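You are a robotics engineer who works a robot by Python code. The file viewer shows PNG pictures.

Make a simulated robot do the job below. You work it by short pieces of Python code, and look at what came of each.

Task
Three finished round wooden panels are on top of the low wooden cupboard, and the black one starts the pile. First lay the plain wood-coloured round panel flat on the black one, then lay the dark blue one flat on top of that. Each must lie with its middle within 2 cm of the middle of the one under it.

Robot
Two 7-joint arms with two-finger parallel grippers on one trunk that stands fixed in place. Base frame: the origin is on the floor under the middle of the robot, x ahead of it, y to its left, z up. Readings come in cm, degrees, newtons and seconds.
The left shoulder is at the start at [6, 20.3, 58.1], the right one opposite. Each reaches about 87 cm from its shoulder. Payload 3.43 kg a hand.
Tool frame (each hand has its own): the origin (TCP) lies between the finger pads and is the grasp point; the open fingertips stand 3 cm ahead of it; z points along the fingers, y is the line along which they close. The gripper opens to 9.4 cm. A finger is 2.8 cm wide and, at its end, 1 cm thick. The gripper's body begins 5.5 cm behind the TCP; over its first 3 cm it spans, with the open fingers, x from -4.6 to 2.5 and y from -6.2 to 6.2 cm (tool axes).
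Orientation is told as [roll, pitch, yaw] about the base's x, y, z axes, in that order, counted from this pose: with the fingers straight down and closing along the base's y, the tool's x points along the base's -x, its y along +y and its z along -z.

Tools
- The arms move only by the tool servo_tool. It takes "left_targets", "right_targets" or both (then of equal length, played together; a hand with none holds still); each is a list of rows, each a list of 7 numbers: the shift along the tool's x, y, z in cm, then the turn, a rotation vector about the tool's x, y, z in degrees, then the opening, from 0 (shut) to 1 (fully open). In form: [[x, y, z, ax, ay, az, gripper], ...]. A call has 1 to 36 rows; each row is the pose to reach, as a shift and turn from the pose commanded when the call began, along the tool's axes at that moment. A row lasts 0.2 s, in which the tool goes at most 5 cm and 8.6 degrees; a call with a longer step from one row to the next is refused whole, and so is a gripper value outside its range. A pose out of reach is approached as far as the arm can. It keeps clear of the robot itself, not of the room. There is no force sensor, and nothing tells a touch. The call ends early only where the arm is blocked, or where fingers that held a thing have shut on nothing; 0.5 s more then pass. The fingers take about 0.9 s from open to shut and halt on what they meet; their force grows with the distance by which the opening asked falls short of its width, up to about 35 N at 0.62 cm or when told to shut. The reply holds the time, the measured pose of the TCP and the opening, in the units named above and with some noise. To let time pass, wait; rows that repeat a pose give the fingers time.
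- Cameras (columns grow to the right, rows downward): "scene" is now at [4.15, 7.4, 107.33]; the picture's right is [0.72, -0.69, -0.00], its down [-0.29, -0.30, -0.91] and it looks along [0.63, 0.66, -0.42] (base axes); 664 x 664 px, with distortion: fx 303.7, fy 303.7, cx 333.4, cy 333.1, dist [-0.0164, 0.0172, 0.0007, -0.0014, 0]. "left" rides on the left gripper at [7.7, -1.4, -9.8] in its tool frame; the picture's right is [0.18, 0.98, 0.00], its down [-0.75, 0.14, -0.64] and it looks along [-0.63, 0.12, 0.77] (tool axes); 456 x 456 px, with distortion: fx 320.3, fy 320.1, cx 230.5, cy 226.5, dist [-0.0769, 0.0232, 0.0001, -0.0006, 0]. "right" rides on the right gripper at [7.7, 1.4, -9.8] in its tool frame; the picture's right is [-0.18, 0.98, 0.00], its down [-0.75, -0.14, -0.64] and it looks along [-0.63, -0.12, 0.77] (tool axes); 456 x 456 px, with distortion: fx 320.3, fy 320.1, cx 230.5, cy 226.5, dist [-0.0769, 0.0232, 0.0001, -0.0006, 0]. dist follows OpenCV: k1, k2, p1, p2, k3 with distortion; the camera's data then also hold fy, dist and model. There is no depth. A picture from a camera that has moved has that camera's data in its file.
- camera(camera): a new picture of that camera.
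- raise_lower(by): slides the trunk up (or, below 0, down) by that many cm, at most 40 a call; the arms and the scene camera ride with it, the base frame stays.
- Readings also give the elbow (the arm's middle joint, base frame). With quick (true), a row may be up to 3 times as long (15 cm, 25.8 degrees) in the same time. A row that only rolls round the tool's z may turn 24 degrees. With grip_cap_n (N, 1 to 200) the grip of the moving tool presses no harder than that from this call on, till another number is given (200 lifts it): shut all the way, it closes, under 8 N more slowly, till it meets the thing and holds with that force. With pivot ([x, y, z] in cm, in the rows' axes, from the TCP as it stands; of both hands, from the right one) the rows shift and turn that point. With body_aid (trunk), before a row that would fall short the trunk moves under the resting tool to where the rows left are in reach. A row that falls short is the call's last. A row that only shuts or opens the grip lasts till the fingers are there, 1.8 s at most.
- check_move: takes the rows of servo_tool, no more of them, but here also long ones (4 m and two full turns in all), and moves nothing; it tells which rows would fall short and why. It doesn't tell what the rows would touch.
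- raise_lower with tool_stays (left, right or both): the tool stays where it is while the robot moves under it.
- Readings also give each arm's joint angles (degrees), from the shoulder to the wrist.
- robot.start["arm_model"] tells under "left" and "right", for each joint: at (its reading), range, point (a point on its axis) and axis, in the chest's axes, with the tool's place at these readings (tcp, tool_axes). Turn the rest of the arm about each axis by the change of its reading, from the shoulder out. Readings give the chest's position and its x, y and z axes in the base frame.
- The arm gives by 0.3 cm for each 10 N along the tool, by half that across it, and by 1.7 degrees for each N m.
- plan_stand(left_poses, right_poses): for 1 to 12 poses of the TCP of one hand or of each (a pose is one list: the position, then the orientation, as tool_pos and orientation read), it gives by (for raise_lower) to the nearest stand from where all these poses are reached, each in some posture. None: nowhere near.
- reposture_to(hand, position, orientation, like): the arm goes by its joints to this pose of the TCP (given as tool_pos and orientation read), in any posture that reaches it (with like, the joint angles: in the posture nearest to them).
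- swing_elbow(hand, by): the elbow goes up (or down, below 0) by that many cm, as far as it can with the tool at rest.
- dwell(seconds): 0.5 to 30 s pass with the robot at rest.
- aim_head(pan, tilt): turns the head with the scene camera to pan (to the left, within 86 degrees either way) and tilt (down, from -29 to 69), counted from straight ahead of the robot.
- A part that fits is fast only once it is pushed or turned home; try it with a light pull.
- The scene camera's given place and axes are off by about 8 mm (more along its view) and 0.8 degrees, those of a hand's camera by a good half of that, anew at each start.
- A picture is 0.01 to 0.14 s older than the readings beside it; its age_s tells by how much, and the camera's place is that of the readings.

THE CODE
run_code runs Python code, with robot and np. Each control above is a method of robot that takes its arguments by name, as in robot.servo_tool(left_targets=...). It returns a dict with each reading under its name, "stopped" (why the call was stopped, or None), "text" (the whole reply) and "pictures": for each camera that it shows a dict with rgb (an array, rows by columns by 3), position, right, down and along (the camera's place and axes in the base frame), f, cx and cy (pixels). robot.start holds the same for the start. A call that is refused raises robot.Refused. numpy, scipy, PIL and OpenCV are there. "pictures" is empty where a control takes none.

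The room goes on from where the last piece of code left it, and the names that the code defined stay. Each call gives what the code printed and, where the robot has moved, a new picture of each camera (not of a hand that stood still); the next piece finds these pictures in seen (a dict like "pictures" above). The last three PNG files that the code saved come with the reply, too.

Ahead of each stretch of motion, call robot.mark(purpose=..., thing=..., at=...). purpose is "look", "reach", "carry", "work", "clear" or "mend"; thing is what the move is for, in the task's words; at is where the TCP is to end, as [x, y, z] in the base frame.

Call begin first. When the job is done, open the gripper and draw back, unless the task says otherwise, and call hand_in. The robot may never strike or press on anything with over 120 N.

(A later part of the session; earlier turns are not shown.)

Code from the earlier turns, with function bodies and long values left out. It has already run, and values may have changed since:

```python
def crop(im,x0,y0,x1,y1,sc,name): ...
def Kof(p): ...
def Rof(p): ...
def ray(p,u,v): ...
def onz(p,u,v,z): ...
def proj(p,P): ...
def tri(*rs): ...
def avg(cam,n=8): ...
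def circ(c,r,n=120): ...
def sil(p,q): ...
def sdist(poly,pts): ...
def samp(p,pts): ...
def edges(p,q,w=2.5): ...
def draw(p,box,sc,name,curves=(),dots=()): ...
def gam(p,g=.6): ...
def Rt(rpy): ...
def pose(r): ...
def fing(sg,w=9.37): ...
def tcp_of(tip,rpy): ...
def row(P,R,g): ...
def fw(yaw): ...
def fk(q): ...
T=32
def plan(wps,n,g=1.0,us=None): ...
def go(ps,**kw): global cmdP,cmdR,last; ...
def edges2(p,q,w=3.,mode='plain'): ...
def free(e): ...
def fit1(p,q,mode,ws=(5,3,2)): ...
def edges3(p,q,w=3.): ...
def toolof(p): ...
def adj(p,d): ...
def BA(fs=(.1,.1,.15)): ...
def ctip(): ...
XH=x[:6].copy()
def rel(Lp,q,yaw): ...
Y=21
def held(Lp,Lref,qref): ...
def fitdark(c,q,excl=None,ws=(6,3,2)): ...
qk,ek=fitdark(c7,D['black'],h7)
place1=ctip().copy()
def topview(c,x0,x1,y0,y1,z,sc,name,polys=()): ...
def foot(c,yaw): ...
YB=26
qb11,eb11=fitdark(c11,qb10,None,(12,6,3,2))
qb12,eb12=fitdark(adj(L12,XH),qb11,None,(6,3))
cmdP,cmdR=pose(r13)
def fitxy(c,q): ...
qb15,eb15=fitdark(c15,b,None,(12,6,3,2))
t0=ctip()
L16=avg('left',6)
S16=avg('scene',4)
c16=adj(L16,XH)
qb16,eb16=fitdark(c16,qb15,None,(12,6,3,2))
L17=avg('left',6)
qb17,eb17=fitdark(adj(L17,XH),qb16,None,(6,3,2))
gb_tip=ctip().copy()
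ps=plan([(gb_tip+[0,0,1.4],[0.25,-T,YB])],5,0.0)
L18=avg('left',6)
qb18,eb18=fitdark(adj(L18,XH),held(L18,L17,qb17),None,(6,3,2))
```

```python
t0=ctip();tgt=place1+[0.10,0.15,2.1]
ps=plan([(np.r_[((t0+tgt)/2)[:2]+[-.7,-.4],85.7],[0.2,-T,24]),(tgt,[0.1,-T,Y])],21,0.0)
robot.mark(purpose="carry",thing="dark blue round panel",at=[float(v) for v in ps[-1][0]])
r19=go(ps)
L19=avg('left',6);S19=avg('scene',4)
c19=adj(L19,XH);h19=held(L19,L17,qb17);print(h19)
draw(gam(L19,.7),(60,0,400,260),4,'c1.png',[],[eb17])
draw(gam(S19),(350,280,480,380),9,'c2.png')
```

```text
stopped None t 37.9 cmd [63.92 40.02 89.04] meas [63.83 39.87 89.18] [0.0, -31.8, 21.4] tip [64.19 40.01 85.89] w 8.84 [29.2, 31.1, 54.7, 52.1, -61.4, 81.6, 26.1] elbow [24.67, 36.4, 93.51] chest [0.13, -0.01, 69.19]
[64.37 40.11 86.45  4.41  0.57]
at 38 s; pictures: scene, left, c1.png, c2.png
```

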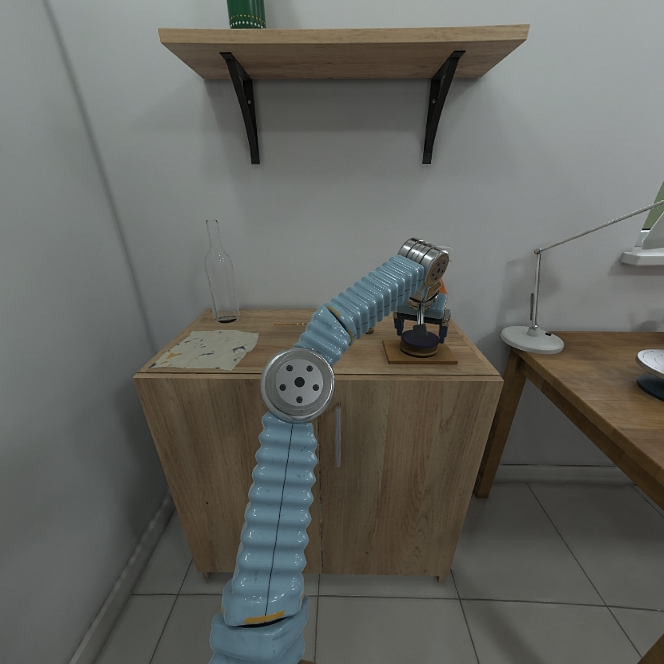

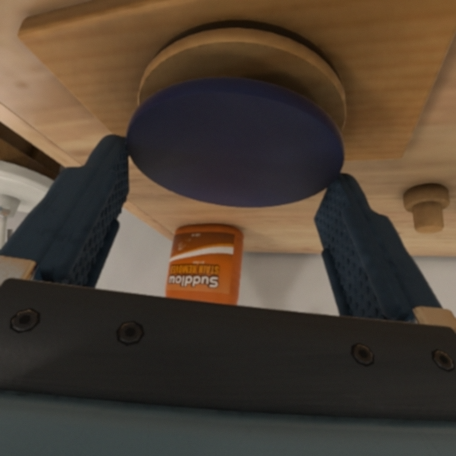

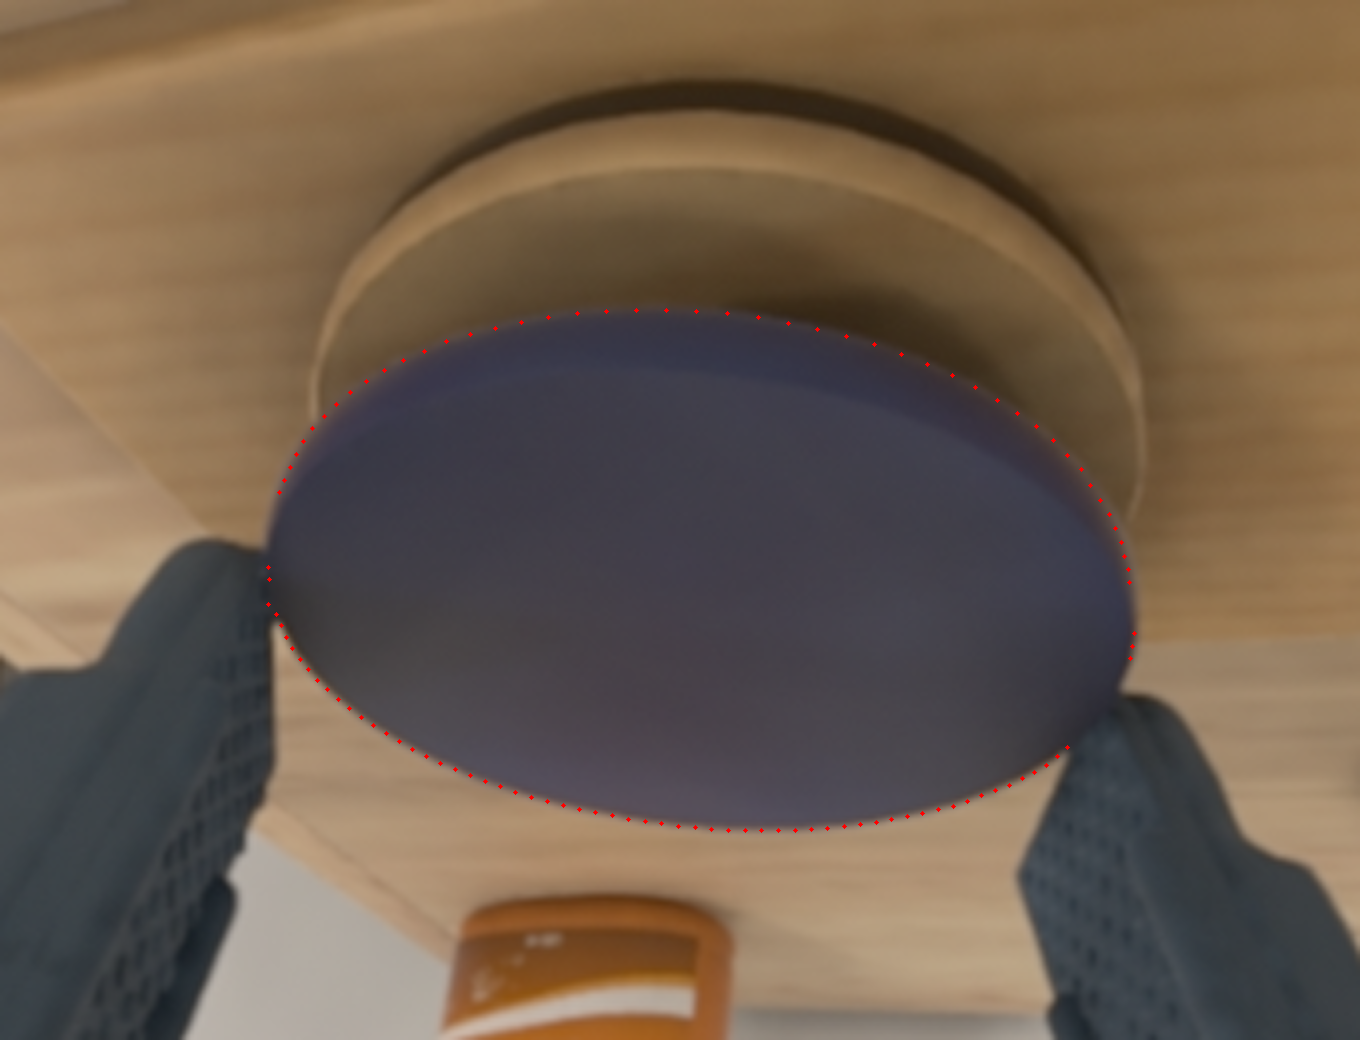

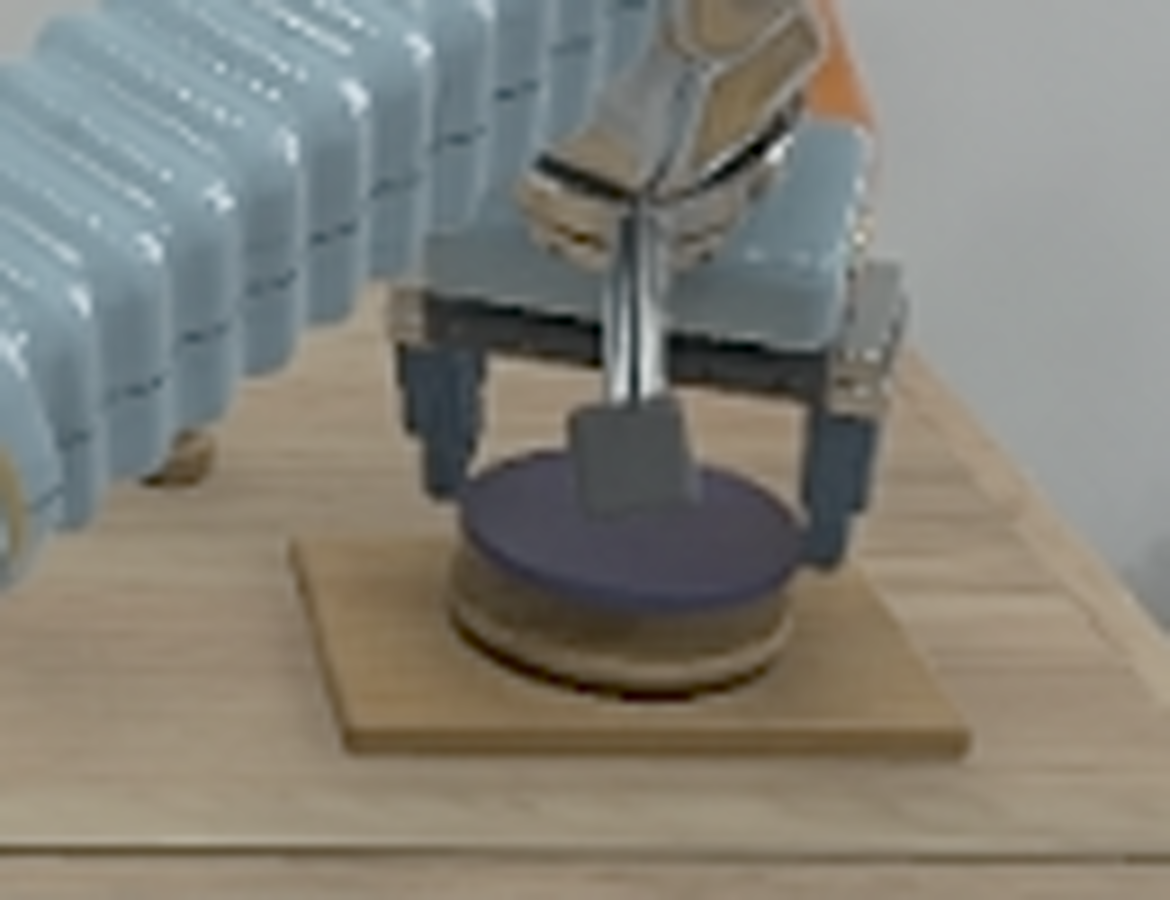

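```python
ps=plan([(ctip()+[-0.02,0.14,-1.5],[0.1,-T,Y])],5,0.0)
robot.mark(purpose="carry",thing="dark blue round panel",at=[float(v) for v in ps[-1][0]])
r20=go(ps)
L20=avg('left',6);S20=avg('scene',4)
draw(gam(L20,.7),(60,0,400,260),4,'c1.png',[],[eb17])
draw(gam(S20),(350,280,480,380),9,'c2.png')
```

```text
stopped None t 39.1 cmd [63.9  40.16 87.54] meas [63.68 40.12 87.64] [-0.1, -32.0, 21.3] tip [64.06 40.26 84.35] w 8.84 [32.8, 31.1, 57.5, 56.1, -62.4, 79.6, 27.9] elbow [23.99, 37.48, 93.15] chest [0.13, -0.01, 69.12]
at 39 s; pictures: scene, left, c1.png, c2.png
```

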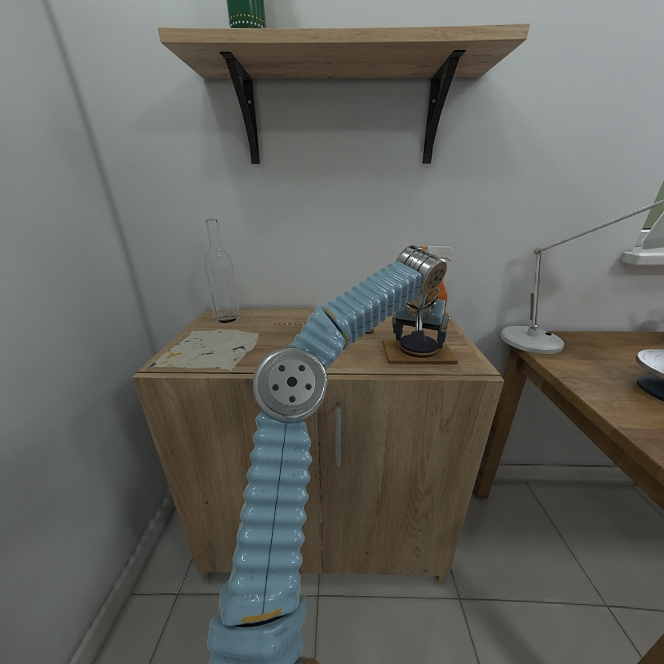

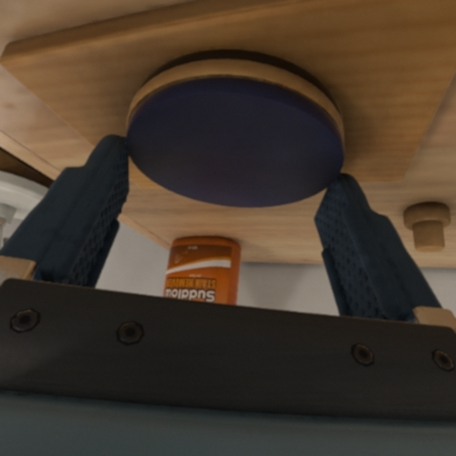

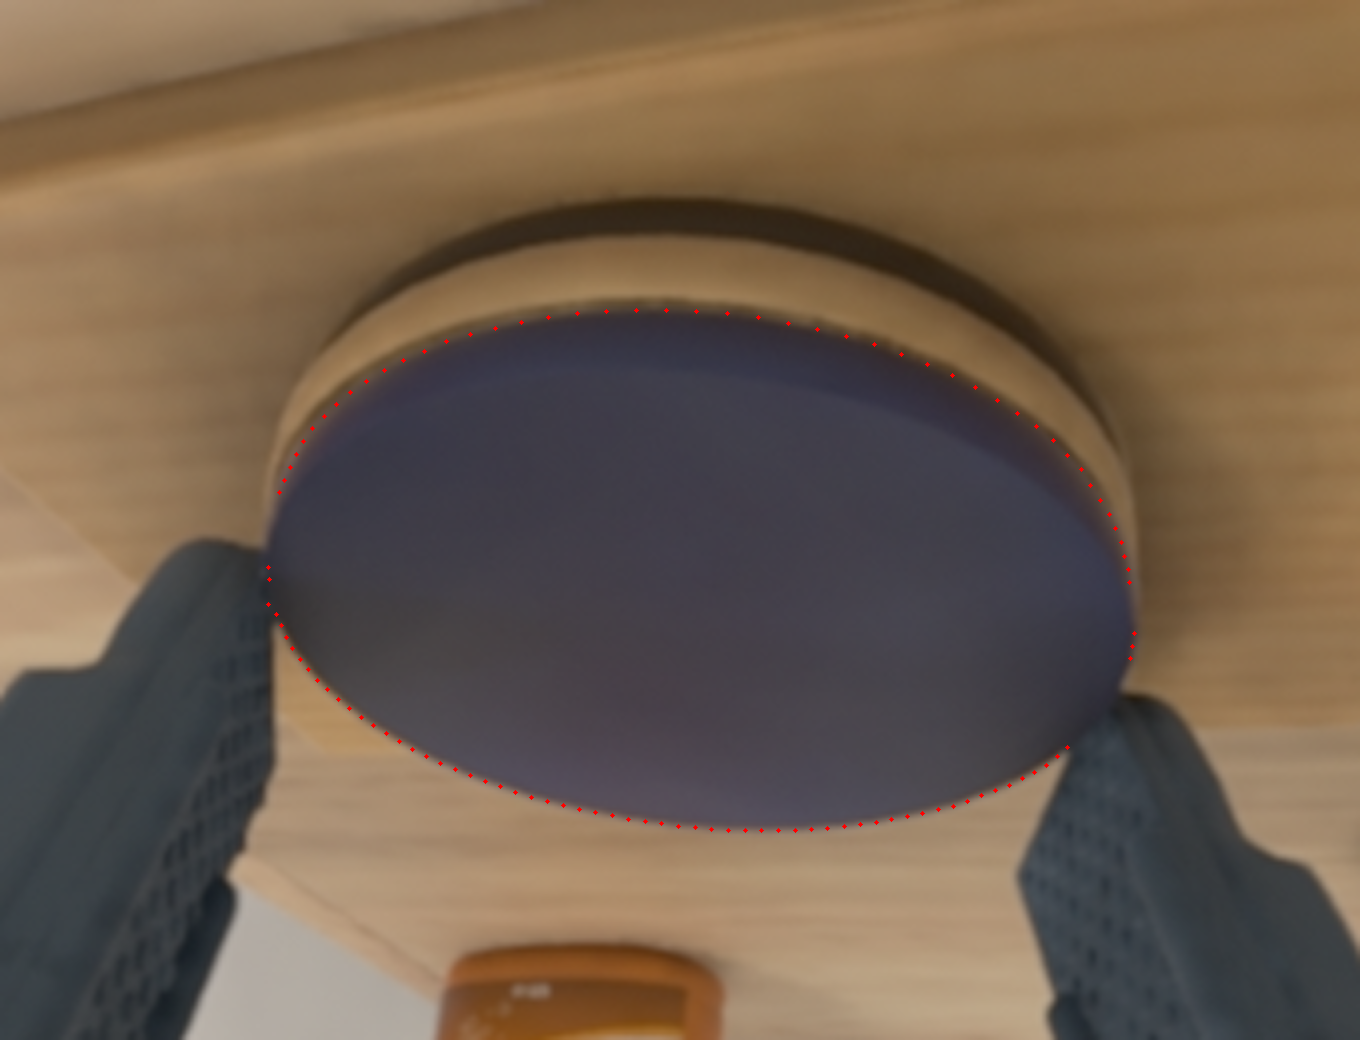

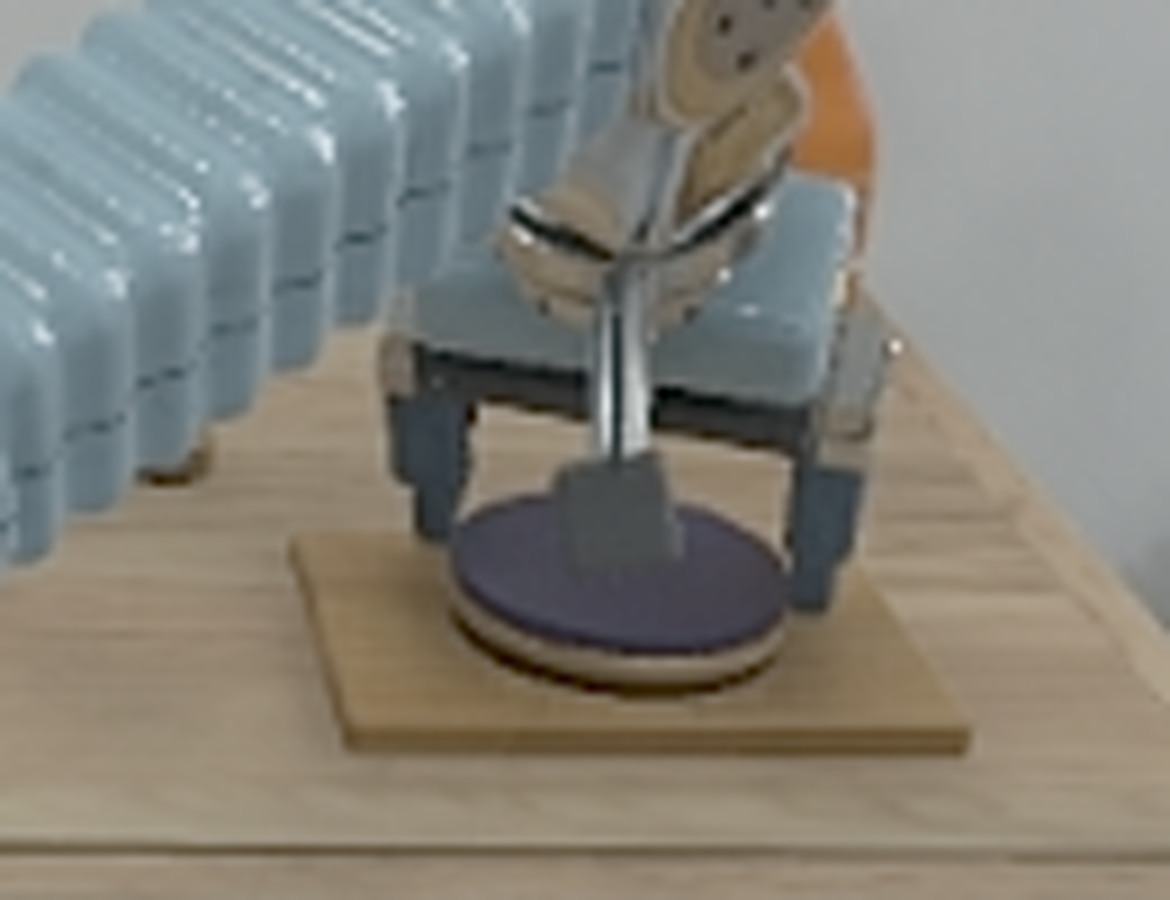

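```python
t0=ctip();end=t0-14*fw(Y)+[0,0,9]
robot.mark(purpose="clear",thing="dark blue round panel",at=[float(v) for v in tcp_of(end,[0,-T,Y])])
r21=go([(cmdP,cmdR,1.0)])
if r21['left_gripper_width']>9.2:
    ps=plan([(t0-0.4*fw(Y)+[0,0,2.0],[0.1,-T,Y]),(end,[0,-T,Y])],10,1.0,us=[0,.22,1])
    r22=go(ps)
    L22=avg('left',6);S22=avg('scene',6)
    c22=adj(L22,XH)
    qf,ef=fitdark(c22,np.r_[64.4,40.3,84.95,4.41,.57],None,(6,3,2))
    print('black was',qk,'blue - black',qf[:3]-qk[:3])
    draw(gam(L22,.7),(130,70,340,220),6,'c1.png',[sil(c22,qk)],[ef])
    draw(gam(S22),(350,280,480,380),9,'c2.png')
```

```text
stopped None t 39.7 cmd [63.9  40.16 87.54] meas [63.85 40.19 87.56] [0.2, -31.8, 21.1] tip [64.21 40.34 84.27] w 9.37 [32.5, 31.2, 57.3, 56.0, -62.5, 79.8, 27.9] elbow [24.1, 37.52, 92.88] chest [0.17, 0.05, 69.04]
stopped None t 42.3 cmd [50.82 35.15 96.54] meas [50.93 34.9  96.89] [0.2, -31.8, 21.1] tip [51.29 35.05 93.6 ] w 9.37 [48.2, 6.6, 65.3, 71.2, -42.5, 82.2, 28.2] elbow [11.97, 33.68, 100.22] chest [0.14, 0.04, 69.07]
dark [64.31 40.37 85.05  4.41  0.57] 0.17300444129247794 122
black was [64.54 40.26 83.76  4.41  0.57] blue - black [-0.23  0.12  1.3 ]
at 42 s; pictures: scene, left, c1.png, c2.png
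```

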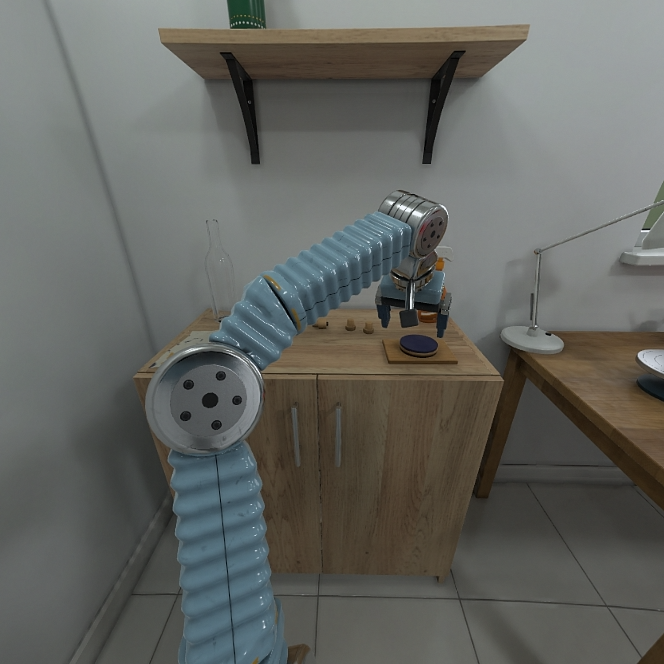

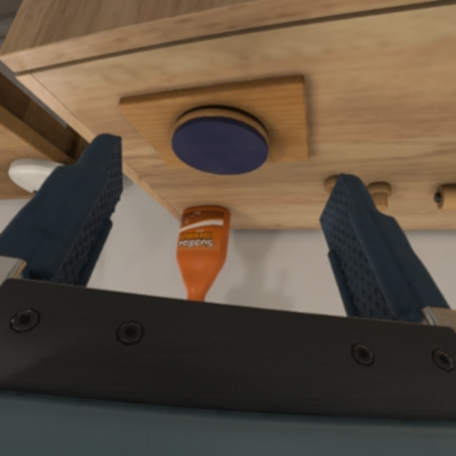

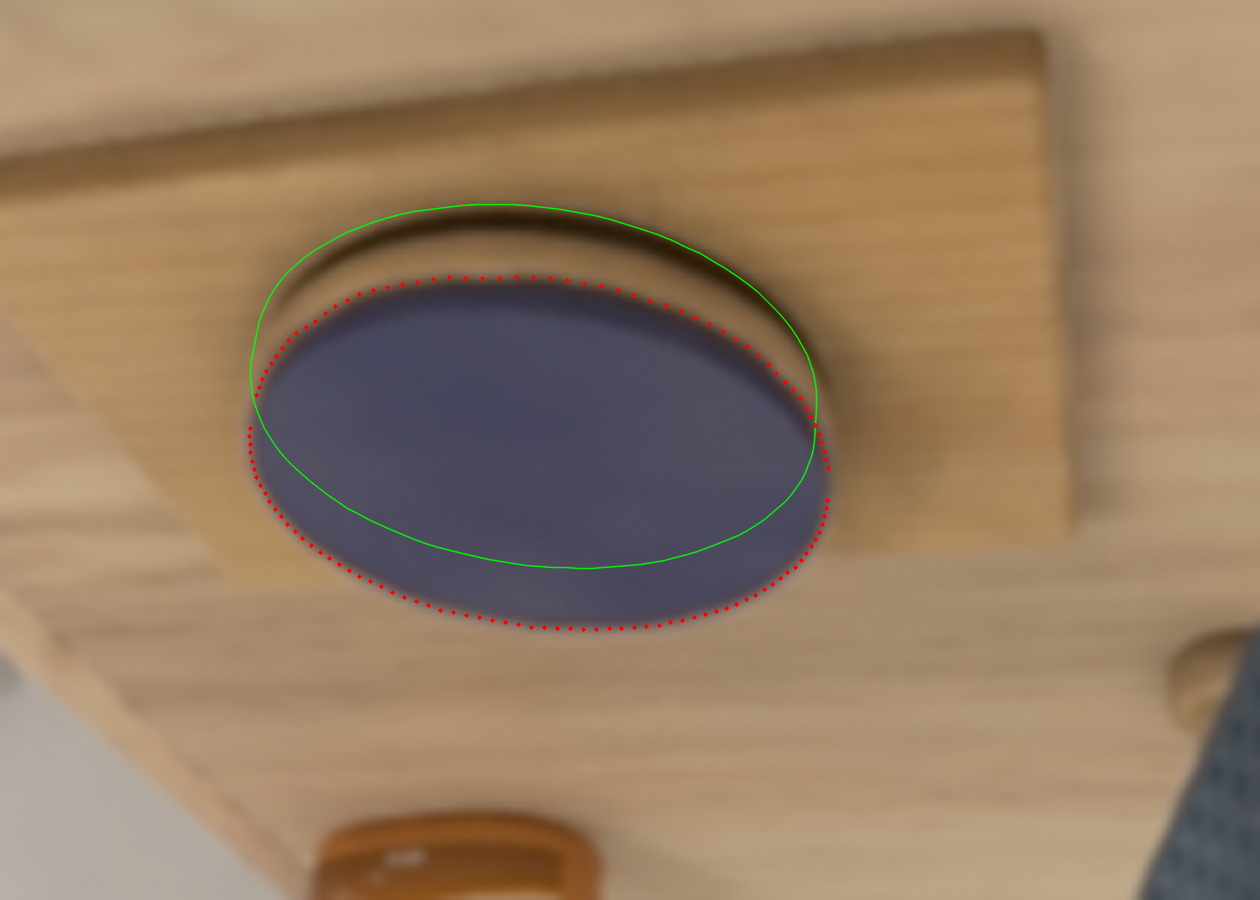

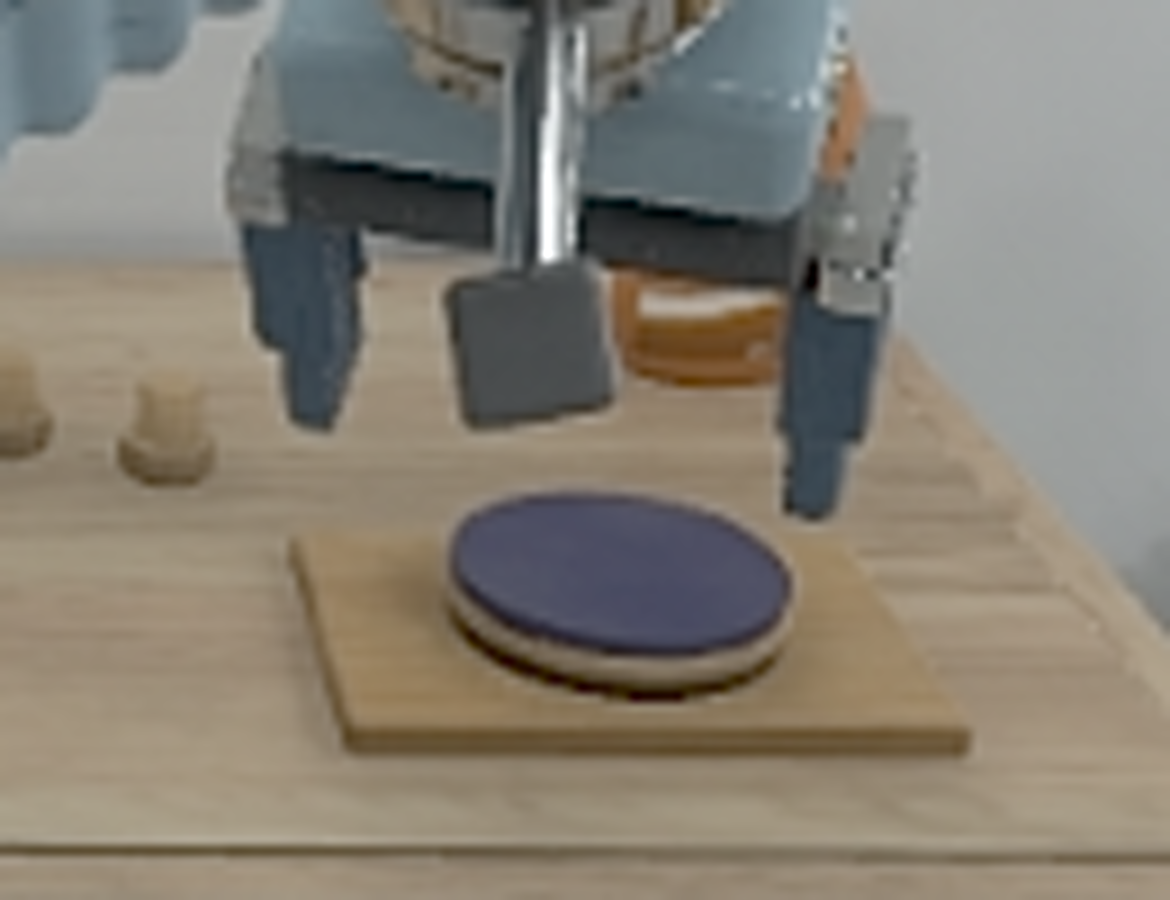

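Request:
hand_in()

```text
Handed in.
```

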